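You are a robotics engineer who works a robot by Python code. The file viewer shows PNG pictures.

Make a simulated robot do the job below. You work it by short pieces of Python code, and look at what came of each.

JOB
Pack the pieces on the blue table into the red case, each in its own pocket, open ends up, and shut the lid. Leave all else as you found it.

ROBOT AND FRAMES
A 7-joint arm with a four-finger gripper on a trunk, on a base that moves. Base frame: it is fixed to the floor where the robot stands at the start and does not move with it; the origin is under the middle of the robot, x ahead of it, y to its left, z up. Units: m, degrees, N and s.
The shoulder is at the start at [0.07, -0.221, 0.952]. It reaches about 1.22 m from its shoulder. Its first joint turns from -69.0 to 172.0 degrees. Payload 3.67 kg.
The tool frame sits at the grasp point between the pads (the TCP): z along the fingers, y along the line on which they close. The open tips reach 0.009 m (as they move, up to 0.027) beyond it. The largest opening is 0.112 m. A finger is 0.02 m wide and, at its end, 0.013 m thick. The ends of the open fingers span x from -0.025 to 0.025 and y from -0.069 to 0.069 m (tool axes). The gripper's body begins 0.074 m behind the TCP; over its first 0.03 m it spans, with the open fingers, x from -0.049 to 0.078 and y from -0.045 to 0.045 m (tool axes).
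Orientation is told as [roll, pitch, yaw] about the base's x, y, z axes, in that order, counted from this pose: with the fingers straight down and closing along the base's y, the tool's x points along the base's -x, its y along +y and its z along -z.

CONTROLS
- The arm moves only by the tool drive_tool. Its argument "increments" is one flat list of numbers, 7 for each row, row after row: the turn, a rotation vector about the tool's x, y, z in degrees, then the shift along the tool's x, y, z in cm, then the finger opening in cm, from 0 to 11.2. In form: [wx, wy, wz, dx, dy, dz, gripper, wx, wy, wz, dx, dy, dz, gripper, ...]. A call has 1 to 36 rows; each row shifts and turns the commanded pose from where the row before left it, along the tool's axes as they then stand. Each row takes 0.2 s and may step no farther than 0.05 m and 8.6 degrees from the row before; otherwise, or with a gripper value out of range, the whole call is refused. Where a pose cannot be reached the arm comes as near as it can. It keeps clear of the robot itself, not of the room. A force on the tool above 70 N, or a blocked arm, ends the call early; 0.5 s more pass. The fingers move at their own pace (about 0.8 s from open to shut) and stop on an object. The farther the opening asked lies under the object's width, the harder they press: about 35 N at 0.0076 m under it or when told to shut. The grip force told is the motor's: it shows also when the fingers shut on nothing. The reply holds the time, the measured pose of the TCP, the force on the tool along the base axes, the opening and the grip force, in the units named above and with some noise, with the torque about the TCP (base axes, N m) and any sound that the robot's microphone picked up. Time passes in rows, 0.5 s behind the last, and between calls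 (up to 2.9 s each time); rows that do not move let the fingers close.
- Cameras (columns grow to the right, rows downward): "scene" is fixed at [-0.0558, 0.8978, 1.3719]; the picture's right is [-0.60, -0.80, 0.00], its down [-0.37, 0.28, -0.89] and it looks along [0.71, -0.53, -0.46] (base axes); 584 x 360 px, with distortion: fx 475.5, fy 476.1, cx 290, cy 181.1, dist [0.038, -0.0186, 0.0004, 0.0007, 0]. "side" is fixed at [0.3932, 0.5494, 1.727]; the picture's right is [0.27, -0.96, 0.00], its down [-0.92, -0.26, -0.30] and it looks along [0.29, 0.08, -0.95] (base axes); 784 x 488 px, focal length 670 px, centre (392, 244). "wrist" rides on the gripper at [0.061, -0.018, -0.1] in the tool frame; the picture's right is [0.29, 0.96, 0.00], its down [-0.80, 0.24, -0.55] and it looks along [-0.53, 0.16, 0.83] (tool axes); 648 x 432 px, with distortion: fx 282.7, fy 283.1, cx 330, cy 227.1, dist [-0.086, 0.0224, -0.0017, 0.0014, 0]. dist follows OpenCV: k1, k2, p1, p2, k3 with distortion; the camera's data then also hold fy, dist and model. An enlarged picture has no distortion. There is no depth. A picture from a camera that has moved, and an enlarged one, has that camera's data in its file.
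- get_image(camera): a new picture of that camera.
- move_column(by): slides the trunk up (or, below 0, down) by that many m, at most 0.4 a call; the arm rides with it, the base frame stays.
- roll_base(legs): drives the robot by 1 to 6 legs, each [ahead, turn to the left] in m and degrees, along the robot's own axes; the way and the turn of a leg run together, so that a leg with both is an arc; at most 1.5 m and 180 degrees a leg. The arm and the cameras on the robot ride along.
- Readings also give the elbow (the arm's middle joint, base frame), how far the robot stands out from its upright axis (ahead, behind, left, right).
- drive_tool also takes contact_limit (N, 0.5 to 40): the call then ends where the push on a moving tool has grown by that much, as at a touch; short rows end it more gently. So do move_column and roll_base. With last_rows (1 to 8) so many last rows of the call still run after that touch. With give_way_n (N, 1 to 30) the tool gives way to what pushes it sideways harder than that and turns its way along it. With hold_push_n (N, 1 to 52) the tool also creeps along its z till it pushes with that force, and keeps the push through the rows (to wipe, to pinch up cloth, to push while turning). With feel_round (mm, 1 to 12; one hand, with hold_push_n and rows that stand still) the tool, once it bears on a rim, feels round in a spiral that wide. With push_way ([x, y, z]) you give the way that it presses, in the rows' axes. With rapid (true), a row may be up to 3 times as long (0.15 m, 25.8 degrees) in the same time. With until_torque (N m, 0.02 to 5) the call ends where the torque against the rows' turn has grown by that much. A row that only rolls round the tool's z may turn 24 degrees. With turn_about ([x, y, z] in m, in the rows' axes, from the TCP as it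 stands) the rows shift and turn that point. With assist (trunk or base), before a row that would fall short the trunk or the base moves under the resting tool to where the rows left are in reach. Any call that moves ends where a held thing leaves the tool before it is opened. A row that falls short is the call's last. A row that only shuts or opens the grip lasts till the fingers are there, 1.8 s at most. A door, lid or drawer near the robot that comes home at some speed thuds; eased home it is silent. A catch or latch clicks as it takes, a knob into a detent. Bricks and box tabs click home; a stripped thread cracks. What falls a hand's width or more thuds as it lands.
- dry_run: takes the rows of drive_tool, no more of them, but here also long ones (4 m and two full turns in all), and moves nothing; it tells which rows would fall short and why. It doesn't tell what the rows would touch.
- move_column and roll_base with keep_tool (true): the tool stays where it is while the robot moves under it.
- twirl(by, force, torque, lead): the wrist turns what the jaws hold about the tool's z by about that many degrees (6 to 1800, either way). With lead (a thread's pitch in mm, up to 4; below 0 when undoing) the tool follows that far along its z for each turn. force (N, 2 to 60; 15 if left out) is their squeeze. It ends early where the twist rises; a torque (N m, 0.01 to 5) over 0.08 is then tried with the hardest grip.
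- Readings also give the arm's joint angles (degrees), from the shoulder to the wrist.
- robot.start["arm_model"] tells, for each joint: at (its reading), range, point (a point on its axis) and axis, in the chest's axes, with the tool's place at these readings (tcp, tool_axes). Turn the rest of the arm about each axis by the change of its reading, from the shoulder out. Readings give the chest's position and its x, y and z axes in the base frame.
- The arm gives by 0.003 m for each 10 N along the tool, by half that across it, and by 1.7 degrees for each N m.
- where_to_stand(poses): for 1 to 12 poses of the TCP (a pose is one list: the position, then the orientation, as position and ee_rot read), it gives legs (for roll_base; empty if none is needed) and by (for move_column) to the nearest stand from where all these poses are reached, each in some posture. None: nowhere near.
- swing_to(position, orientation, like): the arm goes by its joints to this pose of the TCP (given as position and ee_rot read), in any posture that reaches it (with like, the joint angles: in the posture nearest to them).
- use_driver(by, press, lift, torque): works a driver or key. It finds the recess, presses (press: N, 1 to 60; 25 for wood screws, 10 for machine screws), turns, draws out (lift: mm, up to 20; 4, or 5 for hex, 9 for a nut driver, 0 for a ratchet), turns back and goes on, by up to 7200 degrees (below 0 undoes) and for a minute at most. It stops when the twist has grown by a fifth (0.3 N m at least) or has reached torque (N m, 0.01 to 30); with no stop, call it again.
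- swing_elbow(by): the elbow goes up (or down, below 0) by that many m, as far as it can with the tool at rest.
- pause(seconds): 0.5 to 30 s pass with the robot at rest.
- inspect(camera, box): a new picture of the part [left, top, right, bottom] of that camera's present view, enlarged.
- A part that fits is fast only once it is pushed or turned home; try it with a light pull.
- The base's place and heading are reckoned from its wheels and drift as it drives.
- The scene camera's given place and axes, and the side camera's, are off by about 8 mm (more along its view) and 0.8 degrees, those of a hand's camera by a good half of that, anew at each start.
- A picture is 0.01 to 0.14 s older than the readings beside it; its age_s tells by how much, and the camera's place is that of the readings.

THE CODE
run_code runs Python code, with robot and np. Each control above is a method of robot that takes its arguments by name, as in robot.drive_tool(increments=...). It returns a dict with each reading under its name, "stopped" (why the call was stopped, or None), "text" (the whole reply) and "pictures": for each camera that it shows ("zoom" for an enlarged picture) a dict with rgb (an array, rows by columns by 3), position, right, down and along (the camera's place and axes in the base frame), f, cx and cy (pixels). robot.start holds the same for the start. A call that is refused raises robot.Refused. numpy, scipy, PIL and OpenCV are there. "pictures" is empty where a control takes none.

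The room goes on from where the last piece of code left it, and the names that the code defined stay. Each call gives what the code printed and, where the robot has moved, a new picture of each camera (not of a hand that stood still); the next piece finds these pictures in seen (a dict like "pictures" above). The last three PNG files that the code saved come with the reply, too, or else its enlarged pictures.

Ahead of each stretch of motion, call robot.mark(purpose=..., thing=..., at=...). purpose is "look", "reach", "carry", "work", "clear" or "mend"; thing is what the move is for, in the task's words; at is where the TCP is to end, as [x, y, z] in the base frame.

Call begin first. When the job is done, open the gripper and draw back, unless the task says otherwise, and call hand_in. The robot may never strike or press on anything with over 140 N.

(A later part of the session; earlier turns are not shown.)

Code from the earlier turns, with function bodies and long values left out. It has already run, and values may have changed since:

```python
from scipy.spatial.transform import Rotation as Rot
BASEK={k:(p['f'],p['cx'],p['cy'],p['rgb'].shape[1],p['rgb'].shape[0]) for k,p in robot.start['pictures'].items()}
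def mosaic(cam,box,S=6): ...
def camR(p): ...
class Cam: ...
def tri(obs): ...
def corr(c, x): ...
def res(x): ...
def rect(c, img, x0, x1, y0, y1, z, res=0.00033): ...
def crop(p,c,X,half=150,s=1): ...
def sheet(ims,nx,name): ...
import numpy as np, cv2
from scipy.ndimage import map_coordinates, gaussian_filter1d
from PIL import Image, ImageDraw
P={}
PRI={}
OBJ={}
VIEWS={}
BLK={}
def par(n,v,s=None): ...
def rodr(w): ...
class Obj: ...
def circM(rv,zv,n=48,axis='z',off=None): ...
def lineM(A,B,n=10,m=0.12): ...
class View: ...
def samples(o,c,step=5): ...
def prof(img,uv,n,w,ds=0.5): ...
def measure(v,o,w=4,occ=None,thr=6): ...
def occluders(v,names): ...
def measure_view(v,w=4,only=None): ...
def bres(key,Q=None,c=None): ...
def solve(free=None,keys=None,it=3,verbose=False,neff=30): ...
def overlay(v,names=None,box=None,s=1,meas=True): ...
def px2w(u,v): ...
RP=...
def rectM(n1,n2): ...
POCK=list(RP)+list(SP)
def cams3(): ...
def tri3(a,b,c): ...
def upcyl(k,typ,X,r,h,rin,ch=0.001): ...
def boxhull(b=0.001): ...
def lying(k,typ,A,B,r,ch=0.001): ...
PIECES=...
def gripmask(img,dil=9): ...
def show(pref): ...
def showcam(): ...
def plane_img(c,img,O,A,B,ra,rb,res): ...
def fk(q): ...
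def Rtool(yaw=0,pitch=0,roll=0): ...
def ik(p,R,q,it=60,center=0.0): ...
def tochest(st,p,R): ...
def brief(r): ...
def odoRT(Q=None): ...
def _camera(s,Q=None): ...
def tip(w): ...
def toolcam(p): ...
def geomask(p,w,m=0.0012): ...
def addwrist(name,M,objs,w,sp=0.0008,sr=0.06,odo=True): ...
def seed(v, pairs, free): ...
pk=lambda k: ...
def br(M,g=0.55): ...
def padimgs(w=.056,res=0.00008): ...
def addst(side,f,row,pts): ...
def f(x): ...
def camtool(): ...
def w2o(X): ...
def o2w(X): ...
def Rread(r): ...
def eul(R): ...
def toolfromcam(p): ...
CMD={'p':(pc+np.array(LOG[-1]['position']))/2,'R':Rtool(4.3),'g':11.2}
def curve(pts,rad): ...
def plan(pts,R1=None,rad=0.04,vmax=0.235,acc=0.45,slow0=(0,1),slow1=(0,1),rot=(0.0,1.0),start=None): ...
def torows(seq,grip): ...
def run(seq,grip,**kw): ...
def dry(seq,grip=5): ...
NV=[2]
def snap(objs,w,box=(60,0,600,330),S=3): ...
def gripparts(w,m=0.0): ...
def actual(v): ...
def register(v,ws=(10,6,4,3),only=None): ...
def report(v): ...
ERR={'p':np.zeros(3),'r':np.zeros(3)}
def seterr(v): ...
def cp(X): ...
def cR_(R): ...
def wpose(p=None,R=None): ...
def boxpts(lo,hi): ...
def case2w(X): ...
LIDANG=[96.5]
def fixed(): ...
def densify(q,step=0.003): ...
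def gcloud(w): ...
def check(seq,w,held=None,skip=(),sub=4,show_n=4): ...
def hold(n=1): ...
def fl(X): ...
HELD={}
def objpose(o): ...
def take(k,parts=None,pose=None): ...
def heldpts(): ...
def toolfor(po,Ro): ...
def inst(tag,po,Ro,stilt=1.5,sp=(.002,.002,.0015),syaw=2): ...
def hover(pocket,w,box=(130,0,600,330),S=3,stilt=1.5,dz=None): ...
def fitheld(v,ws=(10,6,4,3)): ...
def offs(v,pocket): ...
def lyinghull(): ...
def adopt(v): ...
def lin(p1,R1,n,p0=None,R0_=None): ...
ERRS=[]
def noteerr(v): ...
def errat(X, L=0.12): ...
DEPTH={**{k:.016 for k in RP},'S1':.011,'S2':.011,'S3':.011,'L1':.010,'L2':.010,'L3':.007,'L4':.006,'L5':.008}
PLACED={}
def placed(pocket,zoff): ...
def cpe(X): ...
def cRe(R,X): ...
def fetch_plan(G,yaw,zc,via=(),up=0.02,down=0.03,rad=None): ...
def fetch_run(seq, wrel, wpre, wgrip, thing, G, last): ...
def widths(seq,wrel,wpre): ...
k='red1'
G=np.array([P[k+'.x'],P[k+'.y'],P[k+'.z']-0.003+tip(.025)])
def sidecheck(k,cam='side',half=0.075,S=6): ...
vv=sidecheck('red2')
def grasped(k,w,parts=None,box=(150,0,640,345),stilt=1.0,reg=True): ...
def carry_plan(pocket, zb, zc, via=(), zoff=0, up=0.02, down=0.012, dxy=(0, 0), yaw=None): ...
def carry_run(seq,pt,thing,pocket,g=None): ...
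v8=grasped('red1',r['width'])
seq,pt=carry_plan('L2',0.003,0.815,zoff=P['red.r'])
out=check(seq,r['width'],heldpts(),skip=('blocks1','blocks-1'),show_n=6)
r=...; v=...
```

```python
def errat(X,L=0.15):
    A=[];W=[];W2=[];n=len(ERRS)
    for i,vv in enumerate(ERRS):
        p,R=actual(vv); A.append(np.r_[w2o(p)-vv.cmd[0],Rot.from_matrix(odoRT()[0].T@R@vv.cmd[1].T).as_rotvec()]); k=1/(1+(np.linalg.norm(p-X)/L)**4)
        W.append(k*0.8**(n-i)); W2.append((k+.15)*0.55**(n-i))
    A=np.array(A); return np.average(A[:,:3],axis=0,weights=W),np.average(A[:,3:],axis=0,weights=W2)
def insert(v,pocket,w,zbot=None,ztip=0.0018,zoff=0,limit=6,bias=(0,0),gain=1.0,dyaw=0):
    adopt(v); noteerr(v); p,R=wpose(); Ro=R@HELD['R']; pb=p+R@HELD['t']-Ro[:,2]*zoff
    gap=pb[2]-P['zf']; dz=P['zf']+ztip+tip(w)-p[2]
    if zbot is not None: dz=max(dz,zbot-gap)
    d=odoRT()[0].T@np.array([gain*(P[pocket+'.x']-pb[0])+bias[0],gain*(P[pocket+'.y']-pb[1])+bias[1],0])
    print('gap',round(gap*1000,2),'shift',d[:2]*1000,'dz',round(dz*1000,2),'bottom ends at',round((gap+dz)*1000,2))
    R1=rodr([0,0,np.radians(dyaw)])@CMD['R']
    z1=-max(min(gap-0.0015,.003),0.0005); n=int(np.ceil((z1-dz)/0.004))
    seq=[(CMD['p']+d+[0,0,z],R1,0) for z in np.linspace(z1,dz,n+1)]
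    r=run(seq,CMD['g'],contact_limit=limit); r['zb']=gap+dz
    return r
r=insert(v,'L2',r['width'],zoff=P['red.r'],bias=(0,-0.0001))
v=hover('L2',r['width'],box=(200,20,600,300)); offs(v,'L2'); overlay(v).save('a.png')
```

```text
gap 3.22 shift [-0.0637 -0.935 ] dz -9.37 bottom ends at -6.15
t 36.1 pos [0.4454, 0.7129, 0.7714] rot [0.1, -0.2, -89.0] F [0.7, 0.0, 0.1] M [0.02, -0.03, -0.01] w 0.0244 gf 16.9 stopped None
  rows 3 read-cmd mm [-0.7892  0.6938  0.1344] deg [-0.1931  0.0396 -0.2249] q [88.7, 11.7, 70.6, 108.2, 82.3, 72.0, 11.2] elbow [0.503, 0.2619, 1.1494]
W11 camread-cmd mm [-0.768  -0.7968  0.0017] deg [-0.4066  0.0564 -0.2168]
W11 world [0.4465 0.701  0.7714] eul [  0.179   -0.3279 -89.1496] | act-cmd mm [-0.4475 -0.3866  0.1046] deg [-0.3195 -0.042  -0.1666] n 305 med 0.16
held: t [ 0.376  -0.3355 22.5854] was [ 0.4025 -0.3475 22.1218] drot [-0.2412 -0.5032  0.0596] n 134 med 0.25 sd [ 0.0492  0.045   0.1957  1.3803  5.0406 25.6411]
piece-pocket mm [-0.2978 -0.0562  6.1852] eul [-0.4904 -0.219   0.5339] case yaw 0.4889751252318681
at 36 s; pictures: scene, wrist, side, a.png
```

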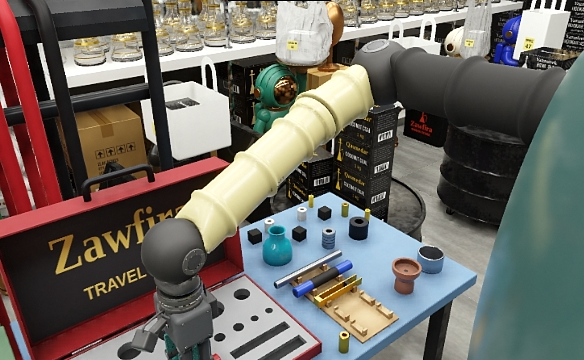

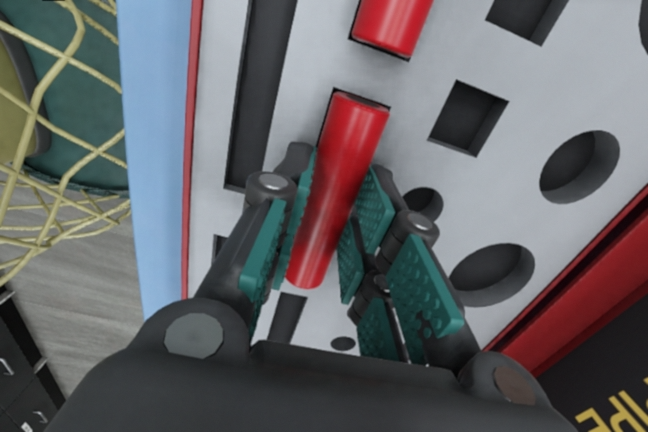

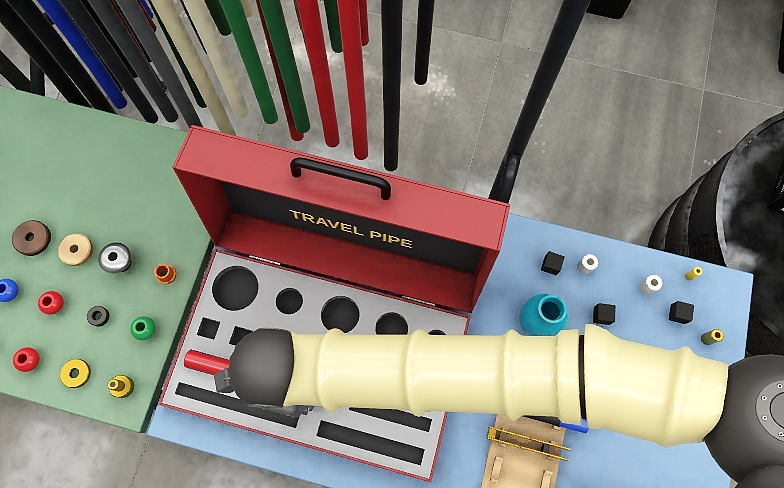

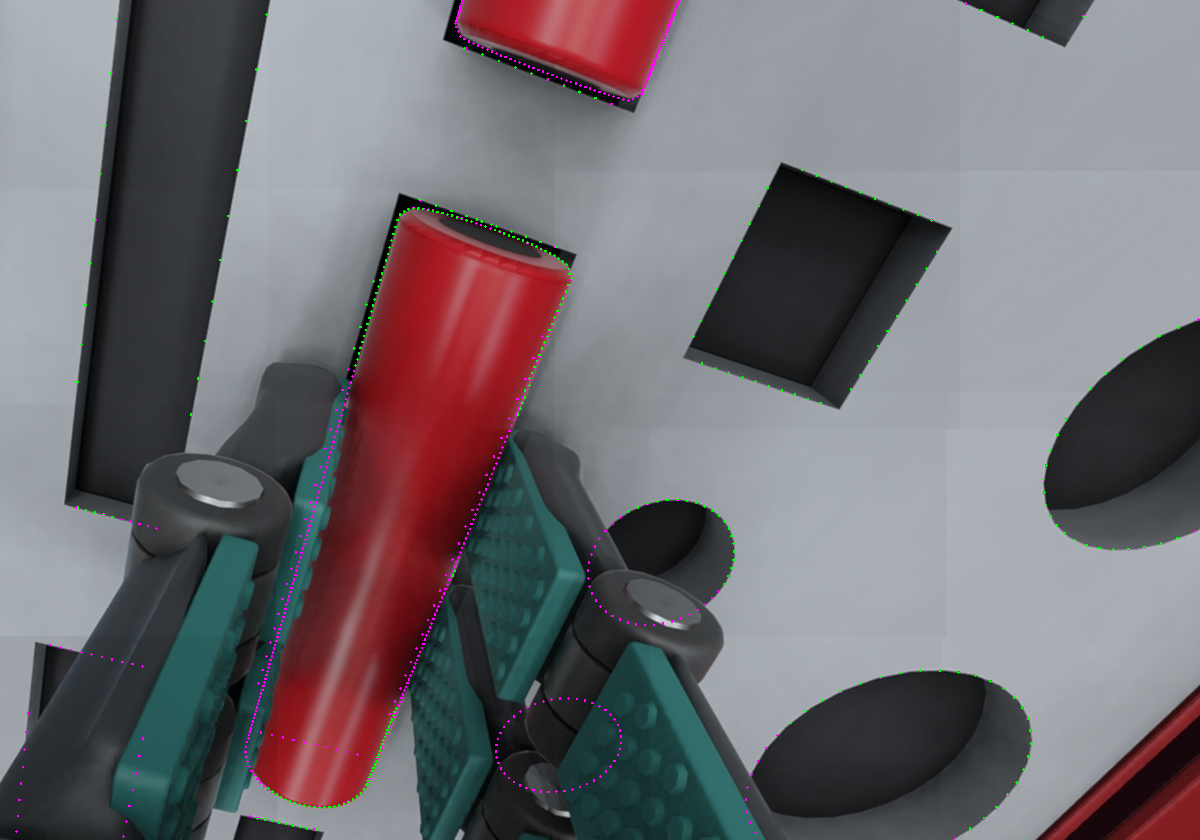

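```python
adopt(v); noteerr(v); placed('L2',P['red.r'])
ix,C=solve(it=2); seterr(v); show(['tongs','zt','zf','odo'])
k='tongs'; G=np.array([P[k+'.x'],P[k+'.y'],P[k+'.z']+P[k+'.h']-0.008+tip(.0153)])
def check2(seq,w,G,**kw):
    # clearance check with the error of the arm blended from here to the goal
    e1,_=errat(G); L=seq[-1][2]; s2=[(p+(e1-ERR['p'])*s/L,R,s) for p,R,s in seq]
    return check(s2,w,**kw)
seq=fetch_plan(G,-90+np.degrees(P[k+'.yaw']),0.825); out=check2(seq,widths(seq,3.4,2.7),G,show_n=6)
if out[0][1][0]>0.002:
    r=fetch_run(seq,3.4,2.7,1.1,'tongs',G,'second red tube')
    v=grasped('tongs',r['width']); overlay(v).save('b.png')
    vv=sidecheck('red1'); overlay(vv,meas=False,s=1.2).save('a.png')
```

```text
tongs {'x': 461.98, 'y': 369.8, 'z': 728.74, 'yaw': 0.57, 'a': 7.67, 'b': 57.74, 'h': 17.85} [('W2', 13, 1.67), ('W3', 128, 0.4), ('W4', 185, 0.13), ('W9', 114, 0.68)]
zt {'zt': 718.39} []
zf {'zf': 742.5} []
odo {'x': 0.16, 'y': -10.98, 'a': -3.69} []
clearance mm: [('hand-blocks1', 3.6, 13), ('hand-foam', 3.7, 0), ('hand-red1+', 4.2, 0), ('hand-blocks-1', 5.1, 13), ('hand-tongs', 5.7, 12), ('hand-blue', 7.3, 13)] rows 14
t 36.6 pos [0.4455, 0.7129, 0.7715] rot [0.1, -0.2, -89.0] F [0.5, 0.3, -0.2] M [0.02, 0.03, -0.01] w 0.034 gf 0.0 stopped None
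  rows 1 read-cmd mm [-0.6892  0.6938  0.2344] deg [-0.1931  0.0396 -0.2249] q [88.7, 11.8, 70.6, 108.2, 82.3, 72.0, 11.1] elbow [0.503, 0.2619, 1.1494]
t 40.8 pos [0.4628, 0.3809, 0.7654] rot [-0.2, 0.5, -89.4] F [0.7, 0.2, 0.8] M [-0.01, -0.03, 0.0] w 0.0172 gf 20.9 stopped None
  rows 16 read-cmd mm [-1.2878 -0.3257  0.297 ] deg [ 0.2282  0.1826 -0.1627] q [91.8, 50.2, 62.8, 126.0, 75.2, 68.2, -8.0] elbow [0.3709, -0.0561, 1.17]
W12 camread-cmd mm [-2.3152 -0.0902 -0.3665] deg [ 0.0786 -0.0351 -0.0561]
in hand mm [-0.4414  0.3636 35.7012]
W12 world [0.4616 0.37   0.7644] eul [ -0.0074   0.3503 -89.5812] | act-cmd mm [-2.1921 -0.3613 -0.6644] deg [ 0.0808 -0.0117 -0.1339] n 538 med 0.14
held: t [-0.7001  1.236  37.4428] was [-0.4414  0.3636 35.7012] drot [-1.7057 -0.4917  0.2061] n 127 med 0.1 sd [ 0.0671  0.0785  0.541   2.5294 11.6037  8.7179]
at 41 s; pictures: scene, wrist, side, b.png, a.png
```

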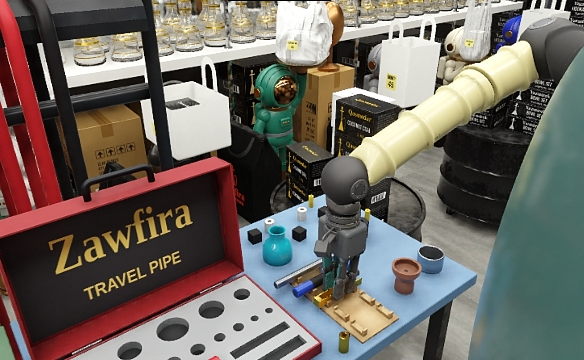

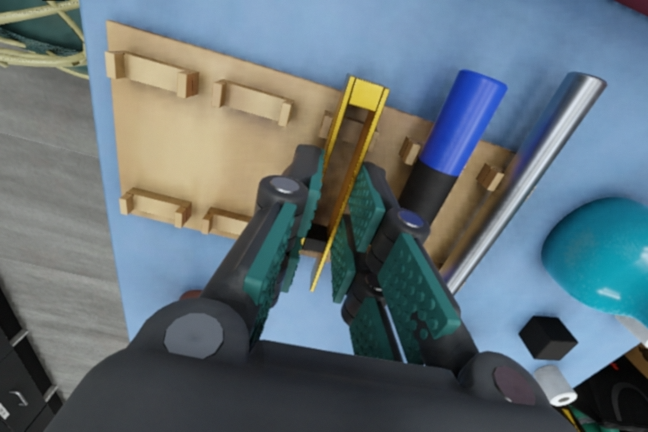

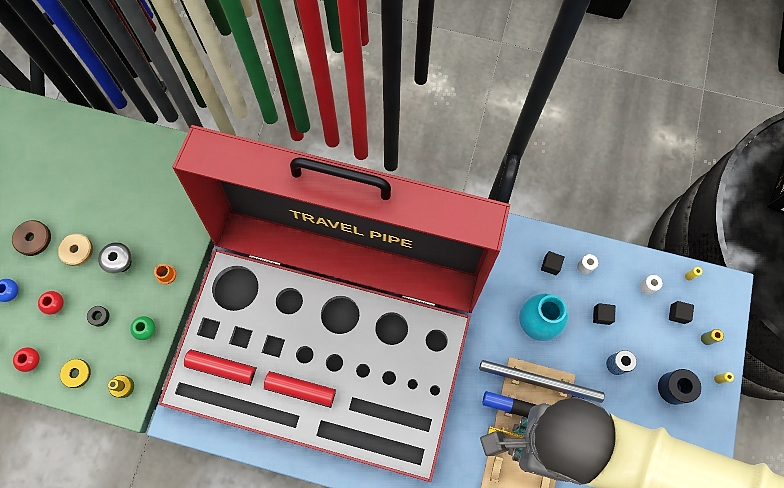

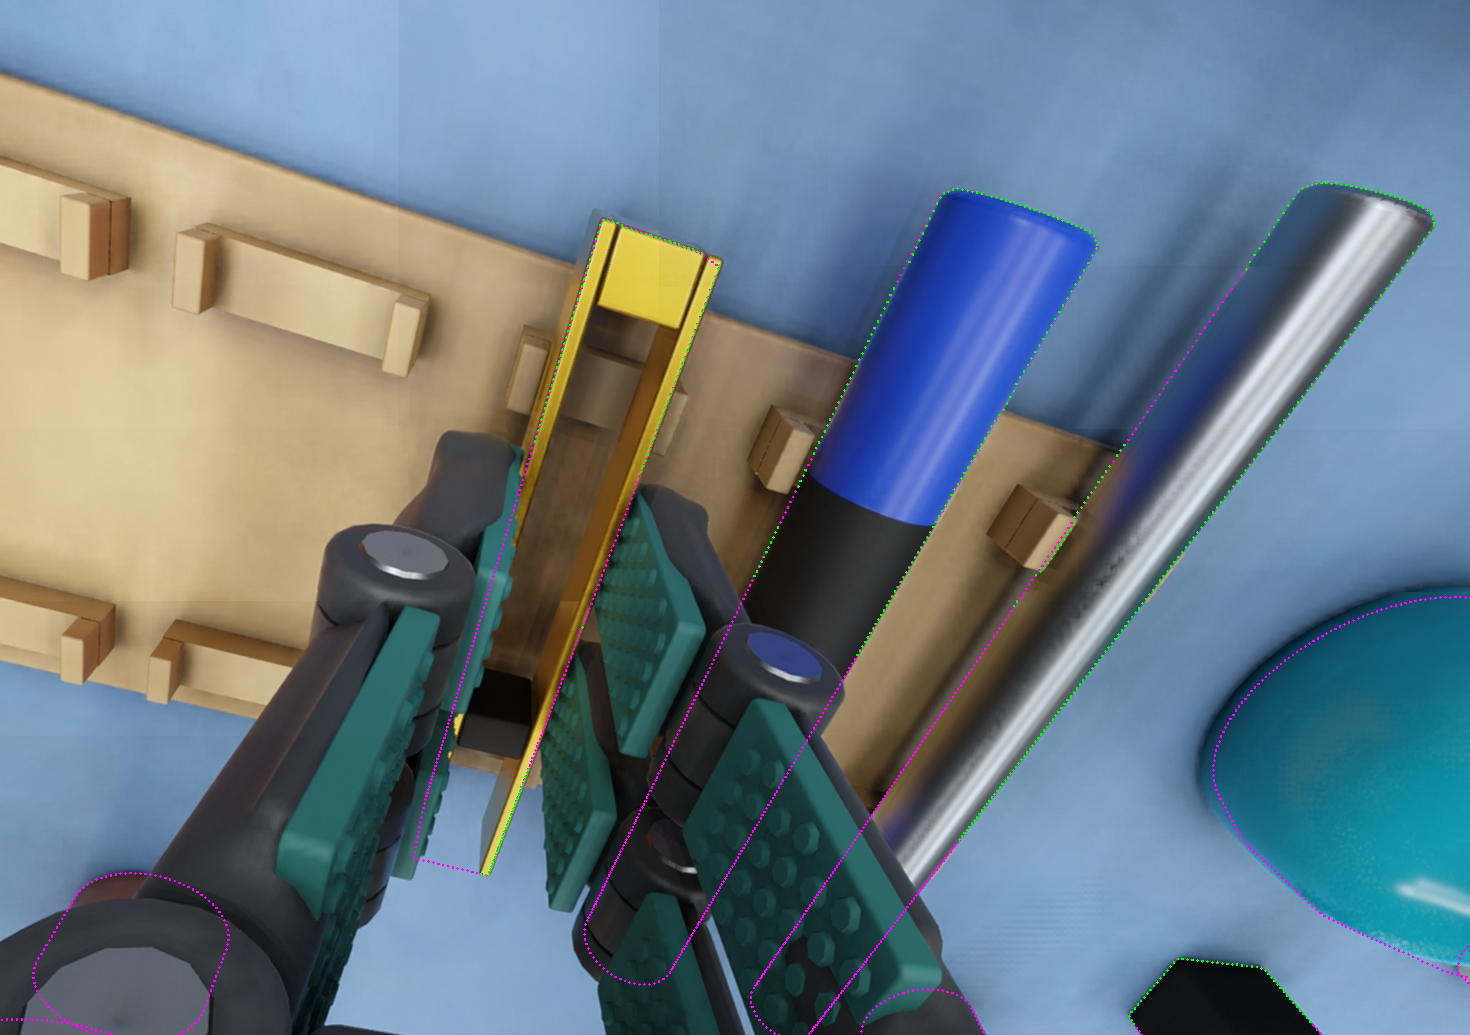

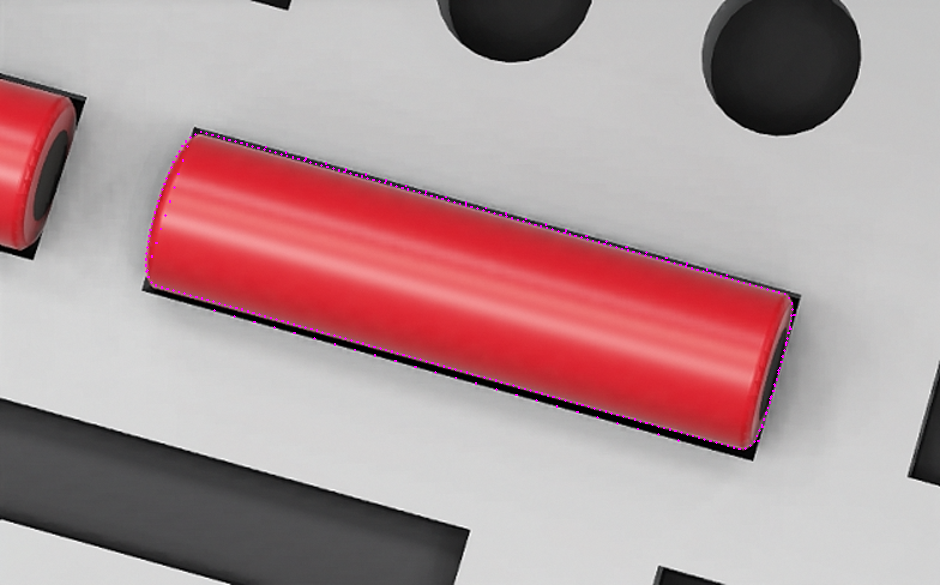

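```python
v12=v
par('tongs.t',.002,.0005); par('tongs.k',.010,.002)
def TP(sa,st,sb,sk=0,m=0): return [[sa,0,0,st,0,0],[0,sb,0,0,sk,m],[0,0,1,0,0,0]]
cur=[]
for s_ in(-1,1):
    cur.append((lineM(TP(s_,0,-1),TP(s_,0,1),40,0.02),False,'top'))
    cur.append((lineM(TP(s_,-s_,-1),TP(s_,-s_,1,-1),30,0.02),False,'top'))
    cur.append((lineM(TP(s_,0,-1),TP(s_,-s_,-1),5,0.3),False,'top'))
cur.append((lineM(TP(-1,0,1),TP(1,0,1),20,0.1),False,'top')); cur.append((lineM(TP(-1,1,1,-1),TP(1,-1,1,-1),12,0.15),False,'top'))
h=boxhull(0.0003); h6=np.zeros((len(h),3,6)); h6[:,:,:3]=h[:,:,:3]; h6[:,:,5]=h[:,:,3]
o=OBJ['tongs']; o.shape=['tongs.a','tongs.b','tongs.h','tongs.t','tongs.k']; o.hull=h6; o.curves=cur; o.nosil=True
_samples=samples
def samples(o,c,step=5):
    if getattr(o,'nosil',False) or o.name.startswith('tongs'):
        hh=o.hull; o.hull=None
        try: return _samples(o,c,step)
        finally: o.hull=hh
    return _samples(o,c,step)
for k_ in [k for k in BLK if k[1].startswith('tongs')]: BLK.pop(k_)
tv=[VIEWS[n] for n in ('S0','W3','W4','W9')]
for w in (4,3,3):
    for vv in tv: measure_view(vv,w,only=['tongs'])
    solve(free=lambda n:n.startswith('tongs.') and n!='tongs.h',keys=[k for k in BLK if k[1]=='tongs'],it=2)
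show(['tongs'])
PIECES.append('tongs'); take('tongs',None,actual(v12)); p,R=actual(v12)
v12.hn=inst('tongs@W12',p+R@HELD['t'],R@HELD['R'],0.3,(.001,.001,.0004),1); fitheld(v12,(6,4,3)); adopt(v12)
sheet([overlay(v12,v12.hn,box=(400,180,800,900),s=1.4),overlay(VIEWS['W9'],['tongs'],box=(700,280,1100,1000),s=1.4)],2,'a.png')
```

```text
tongs {'x': 462.47, 'y': 370.16, 'z': 728.34, 'yaw': 0.57, 'a': 7.23, 'b': 57.63, 'h': 17.85, 't': 1.88, 'k': 9.24} [('S0', 148, 0.38), ('W3', 106, 0.11), ('W4', 104, 0.23), ('W9', 73, 0.17)]
in hand mm [-0.0914  0.8541 36.096 ]
W12 world [0.4616 0.37   0.7644] eul [ -0.0074   0.3503 -89.5812] | act-cmd mm [-2.1921 -0.3613 -0.6644] deg [ 0.0808 -0.0117 -0.1339] n 498 med 0.2
held: t [ 0.3993  0.8518 35.9558] was [-0.0914  0.8541 36.096 ] drot [0.0388 0.0736 0.0366] n 87 med 0.48 sd [0.1086 0.0893 0.2231 1.0391 3.2625 5.1557]
at 41 s; pictures: a.png
```

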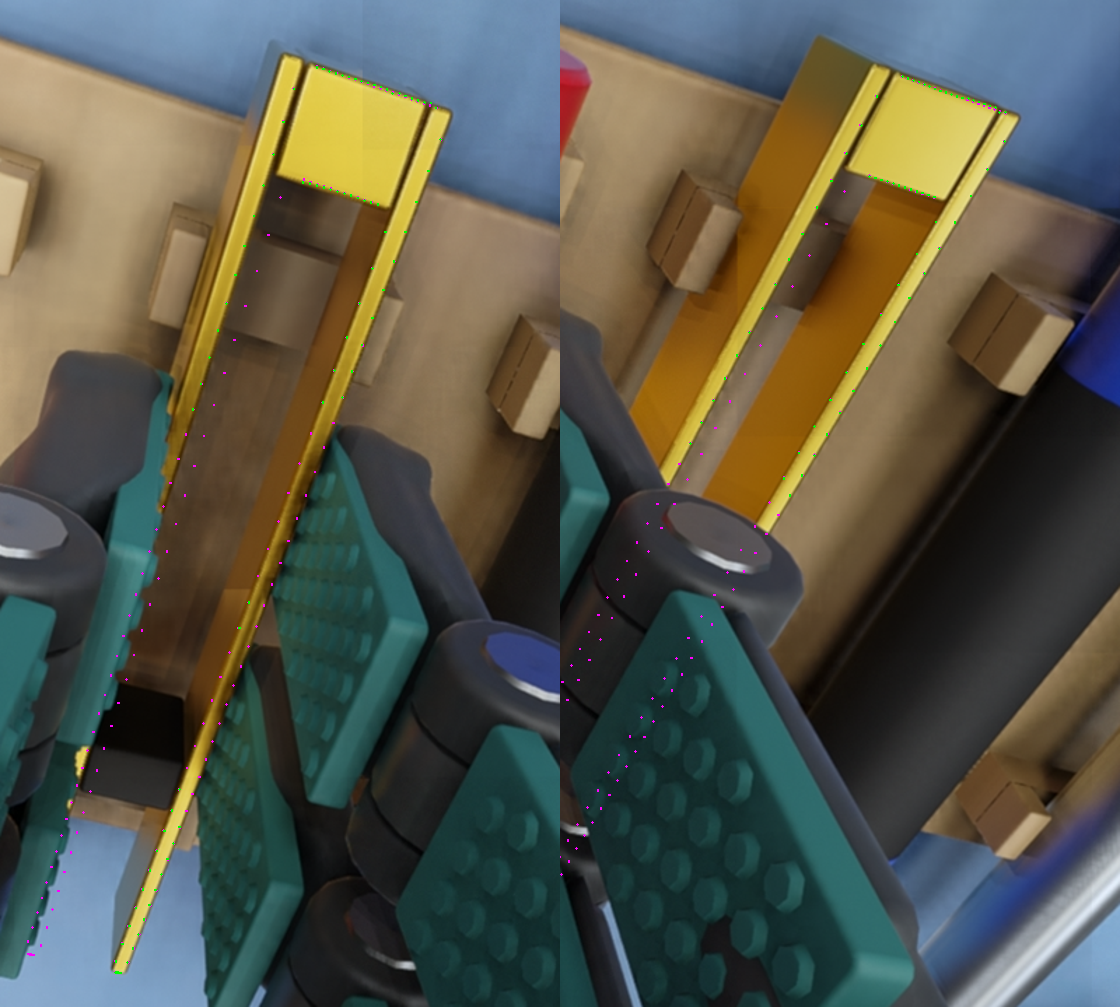

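```python
P['tongs.a']=.0081;P['tongs.x']-=.0009;P['tongs.t']=.0019;P['tongs.b']=.0578
for w in (3,3,2):
    for vv in tv: measure_view(vv,w,only=['tongs'])
    solve(free=lambda n:n.startswith('tongs.') and n!='tongs.h',keys=[k for k in BLK if k[1]=='tongs'],it=2)
show(['tongs'])
PIECES.append('tongs'); take('tongs',None,actual(v12)); p,R=actual(v12)
v12.hn=inst('tongs@W12',p+R@HELD['t'],R@HELD['R'],0.3,(.001,.001,.0004),1); fitheld(v12,(4,3,2)); adopt(v12)
sheet([overlay(v12,v12.hn,box=(520,200,760,500),s=3),overlay(VIEWS['W9'],['tongs'],box=(810,280,1050,580),s=3)],2,'a.png')
```

```text
tongs {'x': 461.59, 'y': 370.14, 'z': 728.23, 'yaw': 0.58, 'a': 8.18, 'b': 57.64, 'h': 17.85, 't': 1.89, 'k': 9.28} [('S0', 182, 0.49), ('W3', 125, 0.12), ('W4', 121, 0.37), ('W9', 82, 0.22)]
in hand mm [-0.102  -0.0228 36.2073]
W12 world [0.4616 0.37   0.7644] eul [ -0.0074   0.3503 -89.5812] | act-cmd mm [-2.1921 -0.3613 -0.6644] deg [ 0.0808 -0.0117 -0.1339] n 501 med 0.2
held: t [ 0.3319 -0.0436 36.145 ] was [-0.102  -0.0228 36.2073] drot [ 0.0553 -0.0628  0.0859] n 90 med 0.53 sd [0.1081 0.0876 0.2192 1.0332 3.2172 5.1486]
at 41 s; pictures: a.png
```

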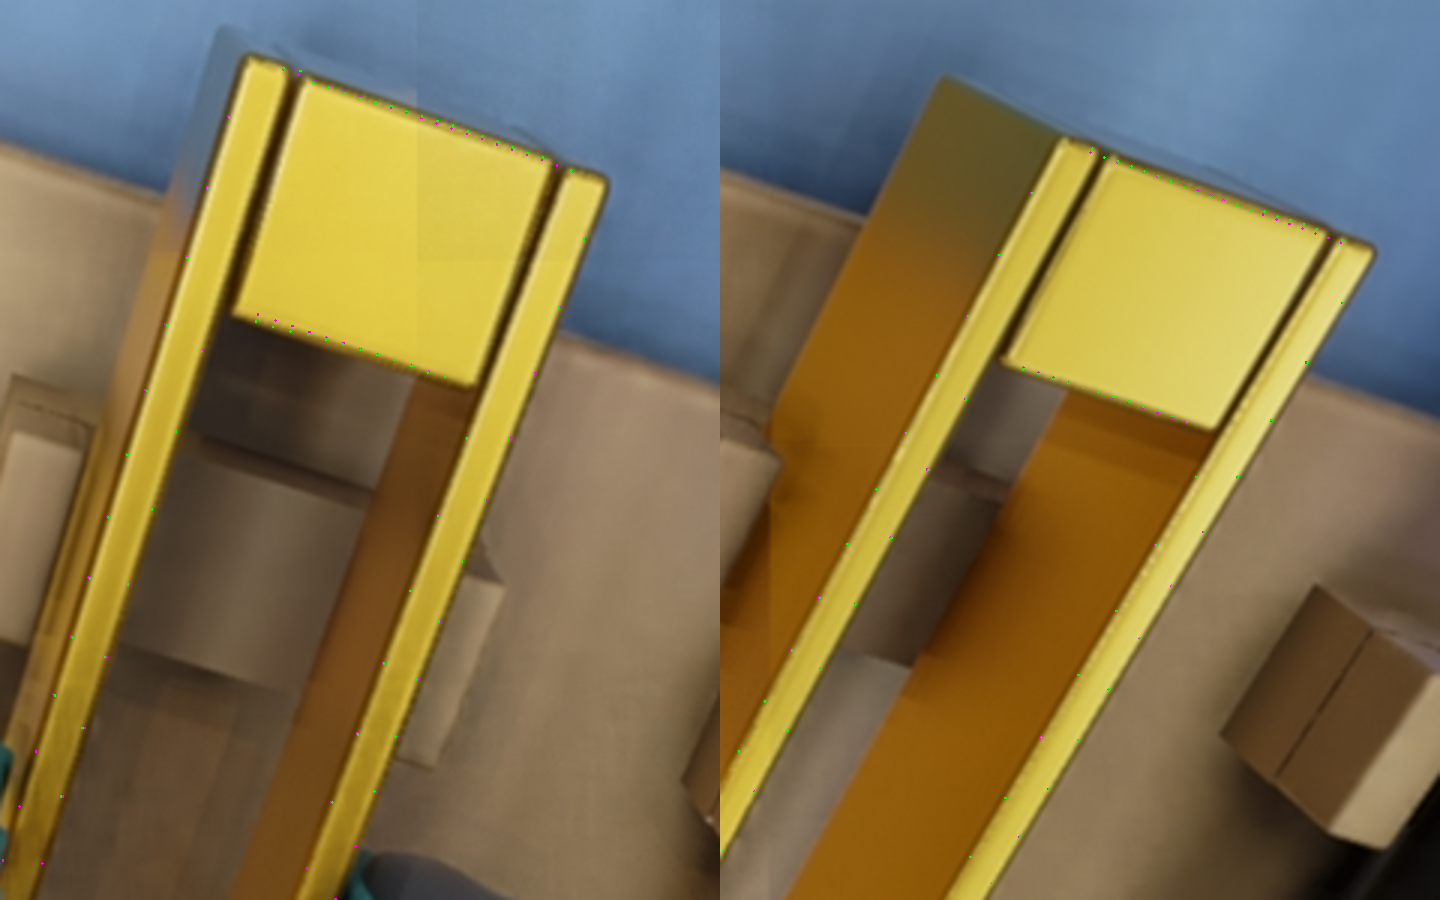

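```python
c=VIEWS['W9'].camera(); uv=np.array([810+(945-720)/3,280+76/3]); d=c.ray(uv)[0]
xs=P['tongs.x']-.0085-np.sin(P['tongs.yaw'])*.058; X=c.t+d*(xs-c.t[0])/d[0]; print(X,P['zt']+.012,P['tongs.z']+P['tongs.h'])
top=P['tongs.z']+P['tongs.h']; hnew=top-X[2]; dh=P['tongs.h']-hnew; P['tongs.h']=hnew; P['tongs.z']+=dh; P['tongs@W12.z']+=dh; PRI['tongs@W12.z']=(P['tongs@W12.z'],.0005); PRI['tongs.h']=(hnew,.00005)
PIECES.append('tongs'); take('tongs',None,actual(v12)); fitheld(v12,(2,)); adopt(v12); print(hnew)
seq,pt=carry_plan('L3',0.003,0.815); out=check2(seq,r['width'],pt,held=heldpts(),skip=('blocks1','blocks-1'),show_n=6)
if out[0][1][0]>0.002:
    r=carry_run(seq,pt,'tongs to their pocket','L3')
    v=hover('L3',r['width'],stilt=.4); offs(v,'L3'); overlay(v).save('a.png')
```

```text
[0.4525 0.4279 0.7321] 0.7303918025400804 0.7460863284769667
in hand mm [-0.0785 -0.0233 32.3511]
W12 world [0.4616 0.37   0.7644] eul [ -0.0074   0.3503 -89.5812] | act-cmd mm [-2.1921 -0.3613 -0.6644] deg [ 0.0808 -0.0117 -0.1339] n 501 med 0.2
held: t [ 0.3759 -0.0468 32.2589] was [-0.0785 -0.0233 32.3511] drot [ 0.0584 -0.0531  0.0846] n 90 med 0.54 sd [0.0932 0.0786 0.2323 1.0394 3.3164 5.167 ]
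0.013998598858732891
clearance mm: [('held-foam', 2.9, 9), ('hand-foam', 8.9, 9), ('held-rack', 11.7, 0), ('hand-blue', 12.6, 0), ('held-table', 15.7, 0), ('held-wallR', 15.8, 8)] rows 10
t 43.3 pos [0.4487, 0.5793, 0.7771] rot [-0.2, 0.3, -89.3] F [0.5, 0.0, -1.6] M [0.01, -0.01, -0.01] w 0.0172 gf 20.0 stopped None
  rows 10 read-cmd mm [ 0.3568  0.8861 -0.9847] deg [ 0.1165  0.1773 -0.0992] q [91.1, 27.0, 68.1, 119.6, 80.1, 70.7, 7.5] elbow [0.4816, 0.1266, 1.1619]
W14 camread-cmd mm [ 0.3641 -1.4296 -0.9066] deg [ 0.0694  0.1498 -0.032 ]
W14 world [0.4484 0.5671 0.7774] eul [ -0.1459   0.1896 -89.5407] | act-cmd mm [-0.3703 -0.5539 -0.719 ] deg [ 0.0068  0.1218 -0.129 ] n 326 med 0.16
held: t [ 0.3277 -0.1094 32.245 ] was [ 0.3759 -0.0468 32.2589] drot [ 0.1304 -0.0904  0.0476] n 92 med 0.49 sd [0.1194 0.0933 0.2817 1.0841 3.9579 6.8953]
piece-pocket mm [ 0.6928 -0.0036  2.62  ] eul [-0.3039  0.3284  0.4867] case yaw 0.5294198038546983
at 43 s; pictures: scene, wrist, side, a.png
```

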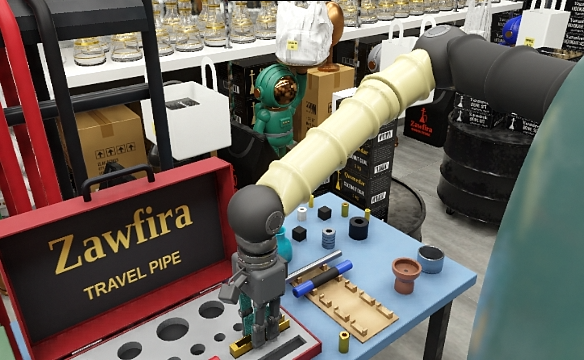

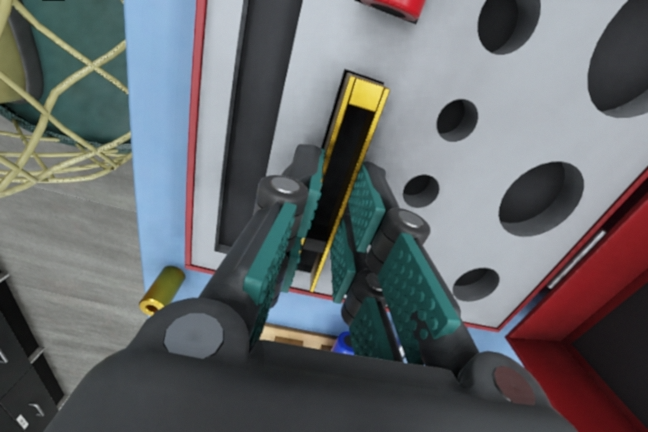

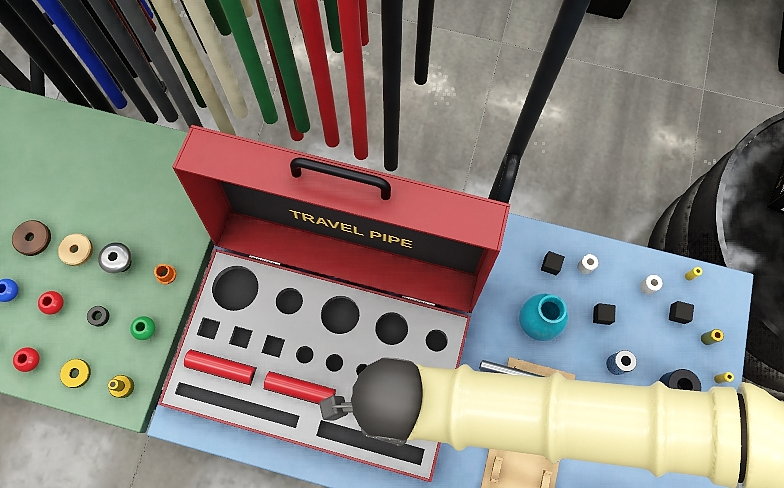

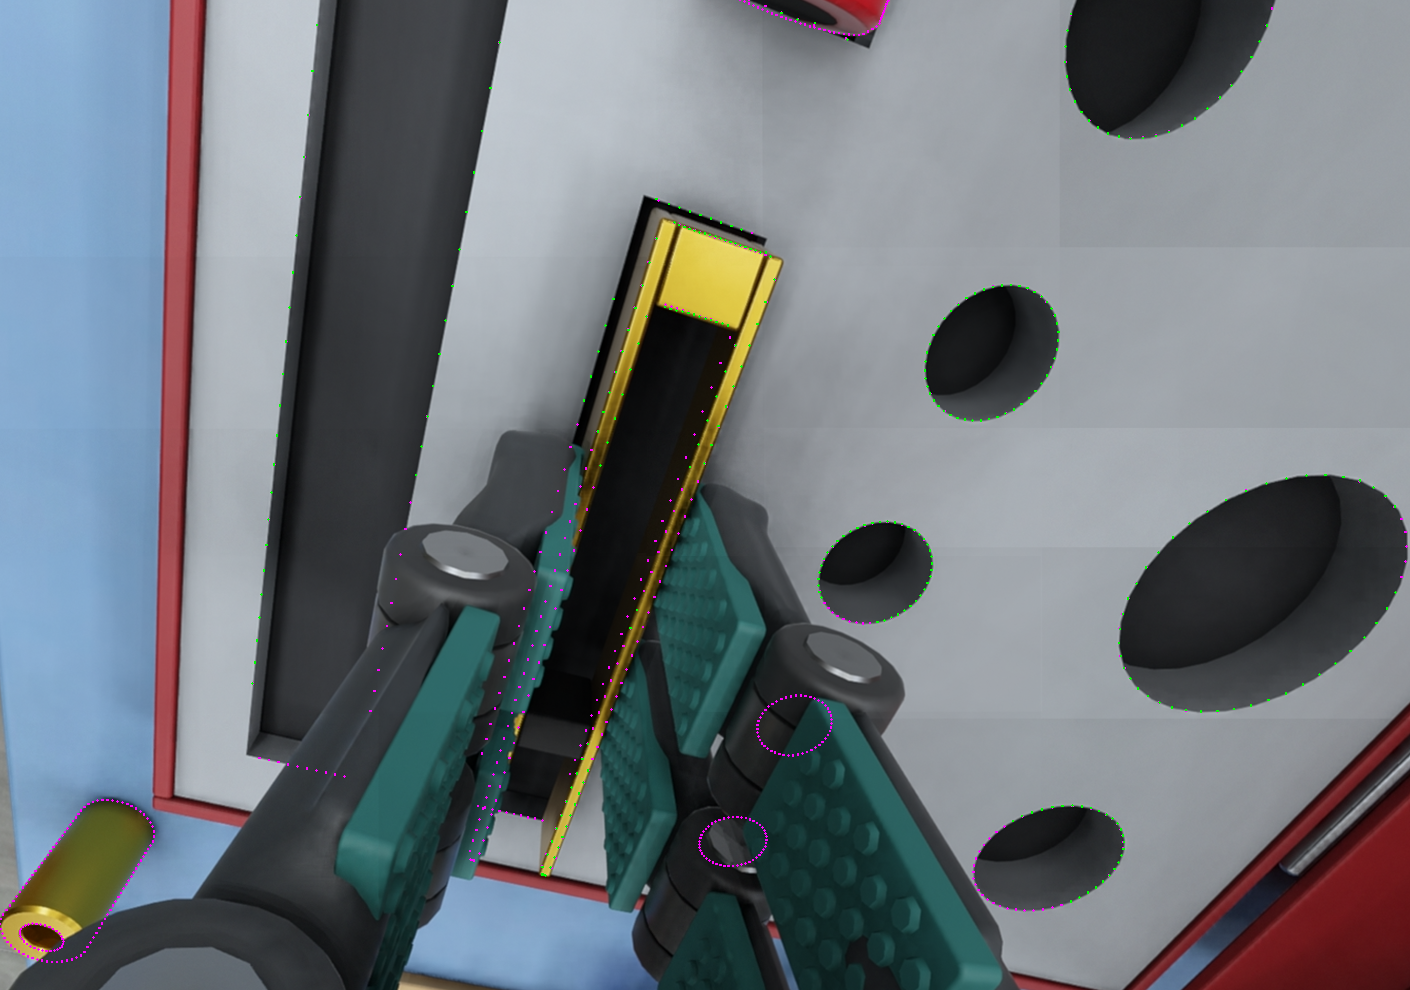

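```python
r=insert(v,'L3',r['width'],bias=(0.00015,0),ztip=0.0016)
v=hover('L3',r['width'],box=(200,20,600,300),stilt=.4); offs(v,'L3'); overlay(v).save('a.png')
```

```text
gap 2.62 shift [-0.5428  0.0016] dz -6.98 bottom ends at -4.36
t 44.4 pos [0.4471, 0.5782, 0.7715] rot [-0.2, 0.2, -89.3] F [-0.2, -0.2, -0.7] M [0.0, -0.03, -0.05] w 0.0172 gf 21.2 stopped None
  rows 3 read-cmd mm [-0.7004 -0.2155  0.3976] deg [ 0.0165  0.176  -0.0994] q [90.7, 26.9, 67.7, 119.4, 79.5, 70.4, 7.7] elbow [0.4751, 0.1243, 1.1576]
W15 camread-cmd mm [-0.6729 -1.3338  0.1411] deg [ 0.0292  0.0787 -0.1308]
W15 world [0.4474 0.5669 0.7709] eul [ -0.0921   0.1786 -89.532 ] | act-cmd mm [-0.8187 -0.7383 -0.2185] deg [-0.0035  0.0678 -0.1205] n 297 med 0.18
held: t [ 0.332  -0.1131 32.3663] was [ 0.3277 -0.1094 32.245 ] drot [ 0.1231  0.05   -0.0045] n 92 med 0.44 sd [0.1198 0.0939 0.2831 1.0886 3.9642 6.8941]
piece-pocket mm [-0.2727 -0.1841 -3.9833] eul [-0.2648  0.3976  0.5003] case yaw 0.5294198038546983
at 44 s; pictures: scene, wrist, side, a.png
```

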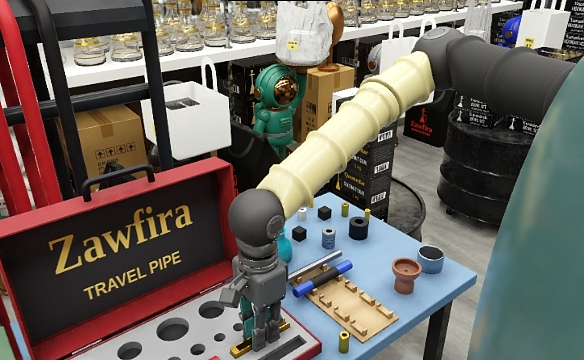

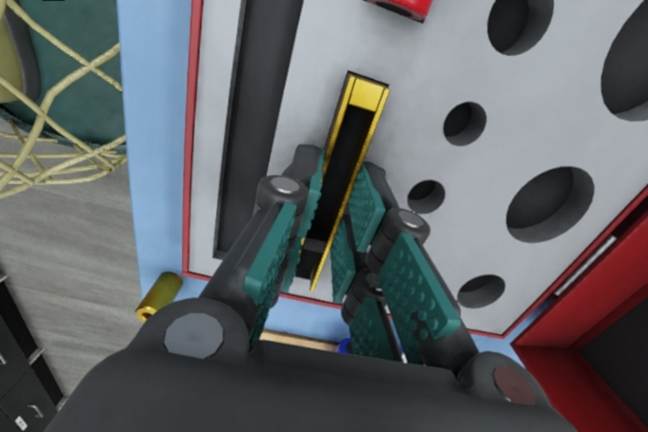

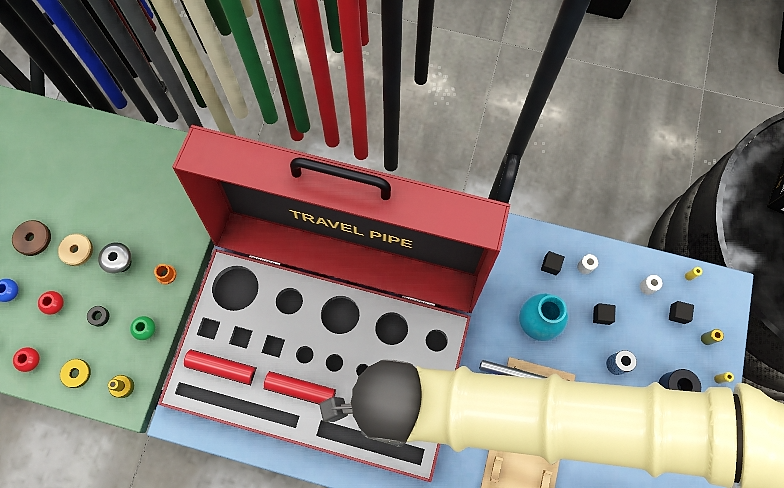

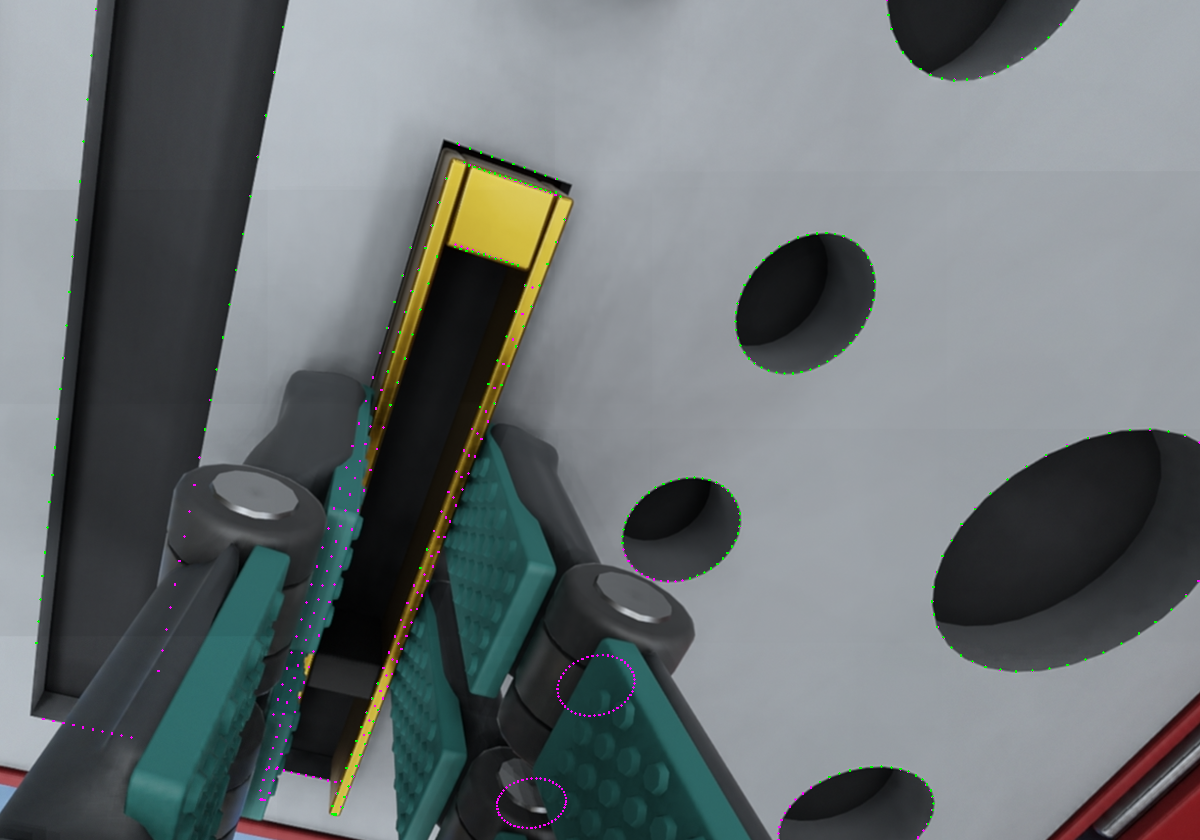

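```python
adopt(v); noteerr(v); v15=v
def lineprof(vv,A,B,off,n=40):
    c=vv.camera(); out=[]
    for o_ in off:
        X=case2w(np.array(A)+np.linspace(0,1,n)[:,None]*(np.array(B)-A)+o_); uv=c.proj(X).astype(np.float32)
        out.append(cv2.remap(vv.img,uv[None,:,0],uv[None,:,1],cv2.INTER_LINEAR)[0].mean(0))
    return np.array(out)
ims=[]
for nm,ya,yb in (('S0',0,.1),('W0',-.02,.03),('W1',-.02,.1),('W14',-.02,.08),('C0',-.03,-.015)):
    vv=VIEWS[nm]; xs=np.arange(-.198,-.178,.0001); pr=lineprof(vv,[0,ya,0],[0,yb,0],[[x,0,0] for x in xs])
    g_=np.linalg.norm(gaussian_filter1d(pr,2,axis=0,order=1),axis=1); pk_=[i for i in range(1,len(xs)-1) if g_[i]>g_[i-1] and g_[i]>=g_[i+1] and g_[i]>1.5]
    c=vv.camera(); X=case2w([-.188,(ya+yb)/2,0])[0]; print(nm,'slope dx/dz',round((X[0]-c.t[0])/(c.t[2]-X[2]),3),[(round(xs[i]*1000,1),round(g_[i],1)) for i in pk_])
    ims.append(Image.fromarray(np.repeat(pr[None].astype(np.uint8),10,0)).resize((1000,60)))
sheet(ims,1,'a.png')
```

```text
S0 slope dx/dz -0.017 [(np.float64(-196.6), np.float64(2.0)), (np.float64(-194.5), np.float64(1.5)), (np.float64(-193.4), np.float64(1.6)), (np.float64(-192.0), np.float64(26.5)), (np.float64(-191.3), np.float64(16.6)), (np.float64(-188.5), np.float64(16.3)), (np.float64(-187.9), np.float64(40.9)), (np.float64(-187.0), np.float64(2.5))]
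W0 slope dx/dz 0.527 [(np.float64(-190.7), np.float64(9.7)), (np.float64(-187.3), np.float64(13.2))]
W1 slope dx/dz 0.332 [(np.float64(-197.8), np.float64(2.4)), (np.float64(-191.1), np.float64(8.9)), (np.float64(-187.6), np.float64(11.0))]
W14 slope dx/dz -0.366 [(np.float64(-192.4), np.float64(25.3)), (np.float64(-191.8), np.float64(8.0)), (np.float64(-188.7), np.float64(13.2)), (np.float64(-187.9), np.float64(31.1))]
C0 slope dx/dz 0.711 [(np.float64(-190.3), np.float64(14.1)), (np.float64(-187.6), np.float64(5.4)), (np.float64(-187.0), np.float64(29.6))]
at 44 s; pictures: a.png
```

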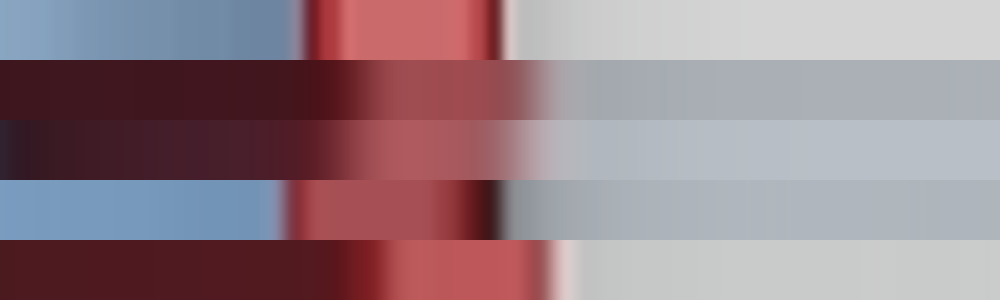

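```python
def fixed():
    F={'table':boxpts([.33,.08,.6],[.81,.9,P['zt']]),'foam':case2w(boxpts([-.189,-.0385,-.024],[.049,.361,0])),
       'wallN':case2w(boxpts([-.192,-.0405,-.024],[-.188,.361,.002])),'wallR':case2w(boxpts([-.192,-.0405,-.024],[.049,-.0355,.002])),'wallL':case2w(boxpts([-.192,.356,-.024],[.049,.361,.002])),'wallF':case2w(boxpts([.044,-.0405,-.024],[.052,.361,.006]))}
    L=boxpts([-.242,-.0405,0],[0,.361,.064])@rodr([0,np.radians(LIDANG[0]),0]).T+[.0505,0,.004]; F['lid']=case2w(L)
    F['rack']=boxpts([.345,.318,.7],[.578,.42,P['zt']+.004])
    for s in (-1,1): F[f'blocks{s}']=boxpts([.353,.3695+s*.037-.0055,.7],[.57,.3695+s*.037+.0055,P['zt']+.0185])
    return F
placed('L3',0)
k='blue'; G=np.array([P[k+'.x'],P[k+'.y'],P[k+'.z']-0.0033+tip(.021)])
seq=fetch_plan(G,-90+np.degrees(P[k+'.yaw']),0.82); out=check2(seq,widths(seq,2.6,3.1),G,show_n=6)
if out[0][1][0]>0.002:
    r=fetch_run(seq,2.6,3.1,1.6,'blue tube',G,'tongs')
    v=grasped('blue',r['width']); overlay(v).save('b.png')
    vv=sidecheck('tongs'); overlay(vv,meas=False,s=1.2).save('a.png')
```

```text
clearance mm: [('hand-foam', 3.5, 0), ('hand-tongs+', 4.6, 0), ('hand-blue', 5.0, 10), ('hand-blocks1', 5.7, 10), ('hand-blocks-1', 6.7, 10), ('hand-stem', 8.7, 10)] rows 11
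t 44.9 pos [0.4467, 0.5781, 0.7719] rot [-0.2, 0.3, -89.3] F [-0.6, 0.9, 0.3] M [-0.03, -0.03, 0.01] w 0.0256 gf 0.2 stopped None
  rows 1 read-cmd mm [-1.1004 -0.3155  0.7976] deg [ 0.1165  0.1773 -0.0992] q [90.7, 26.9, 67.7, 119.5, 79.5, 70.4, 7.8] elbow [0.4791, 0.1288, 1.1575]
t 48.4 pos [0.5051, 0.38, 0.7642] rot [0.0, -0.1, -89.4] F [0.4, -0.4, 1.2] M [-0.04, -0.04, 0.01] w 0.0209 gf 17.2 stopped None
  rows 13 read-cmd mm [-3.1925 -1.5113 -0.304 ] deg [-0.1038  0.04   -0.2851] q [93.9, 48.5, 62.7, 121.0, 79.2, 68.0, -12.4] elbow [0.3808, -0.0403, 1.1723]
W16 camread-cmd mm [-2.357  -1.3541  0.3186] deg [-0.1998 -0.002  -0.2635]
in hand mm [ 0.9255  0.7598 23.9555]
W16 world [0.5056 0.3692 0.7648] eul [  0.0412  -0.2578 -89.5693] | act-cmd mm [-2.4255 -1.3418  0.2491] deg [-0.2611 -0.0033 -0.2431] n 478 med 0.37
held: t [ 1.2655 -0.0404 24.5012] was [ 0.9255  0.7598 23.9555] drot [ 0.0173 -0.5032  0.3161] n 220 med 0.51 sd [ 0.0487  0.0403  0.2018  0.8451  3.3157 17.3962]
at 48 s; pictures: scene, wrist, side, b.png, a.png
```

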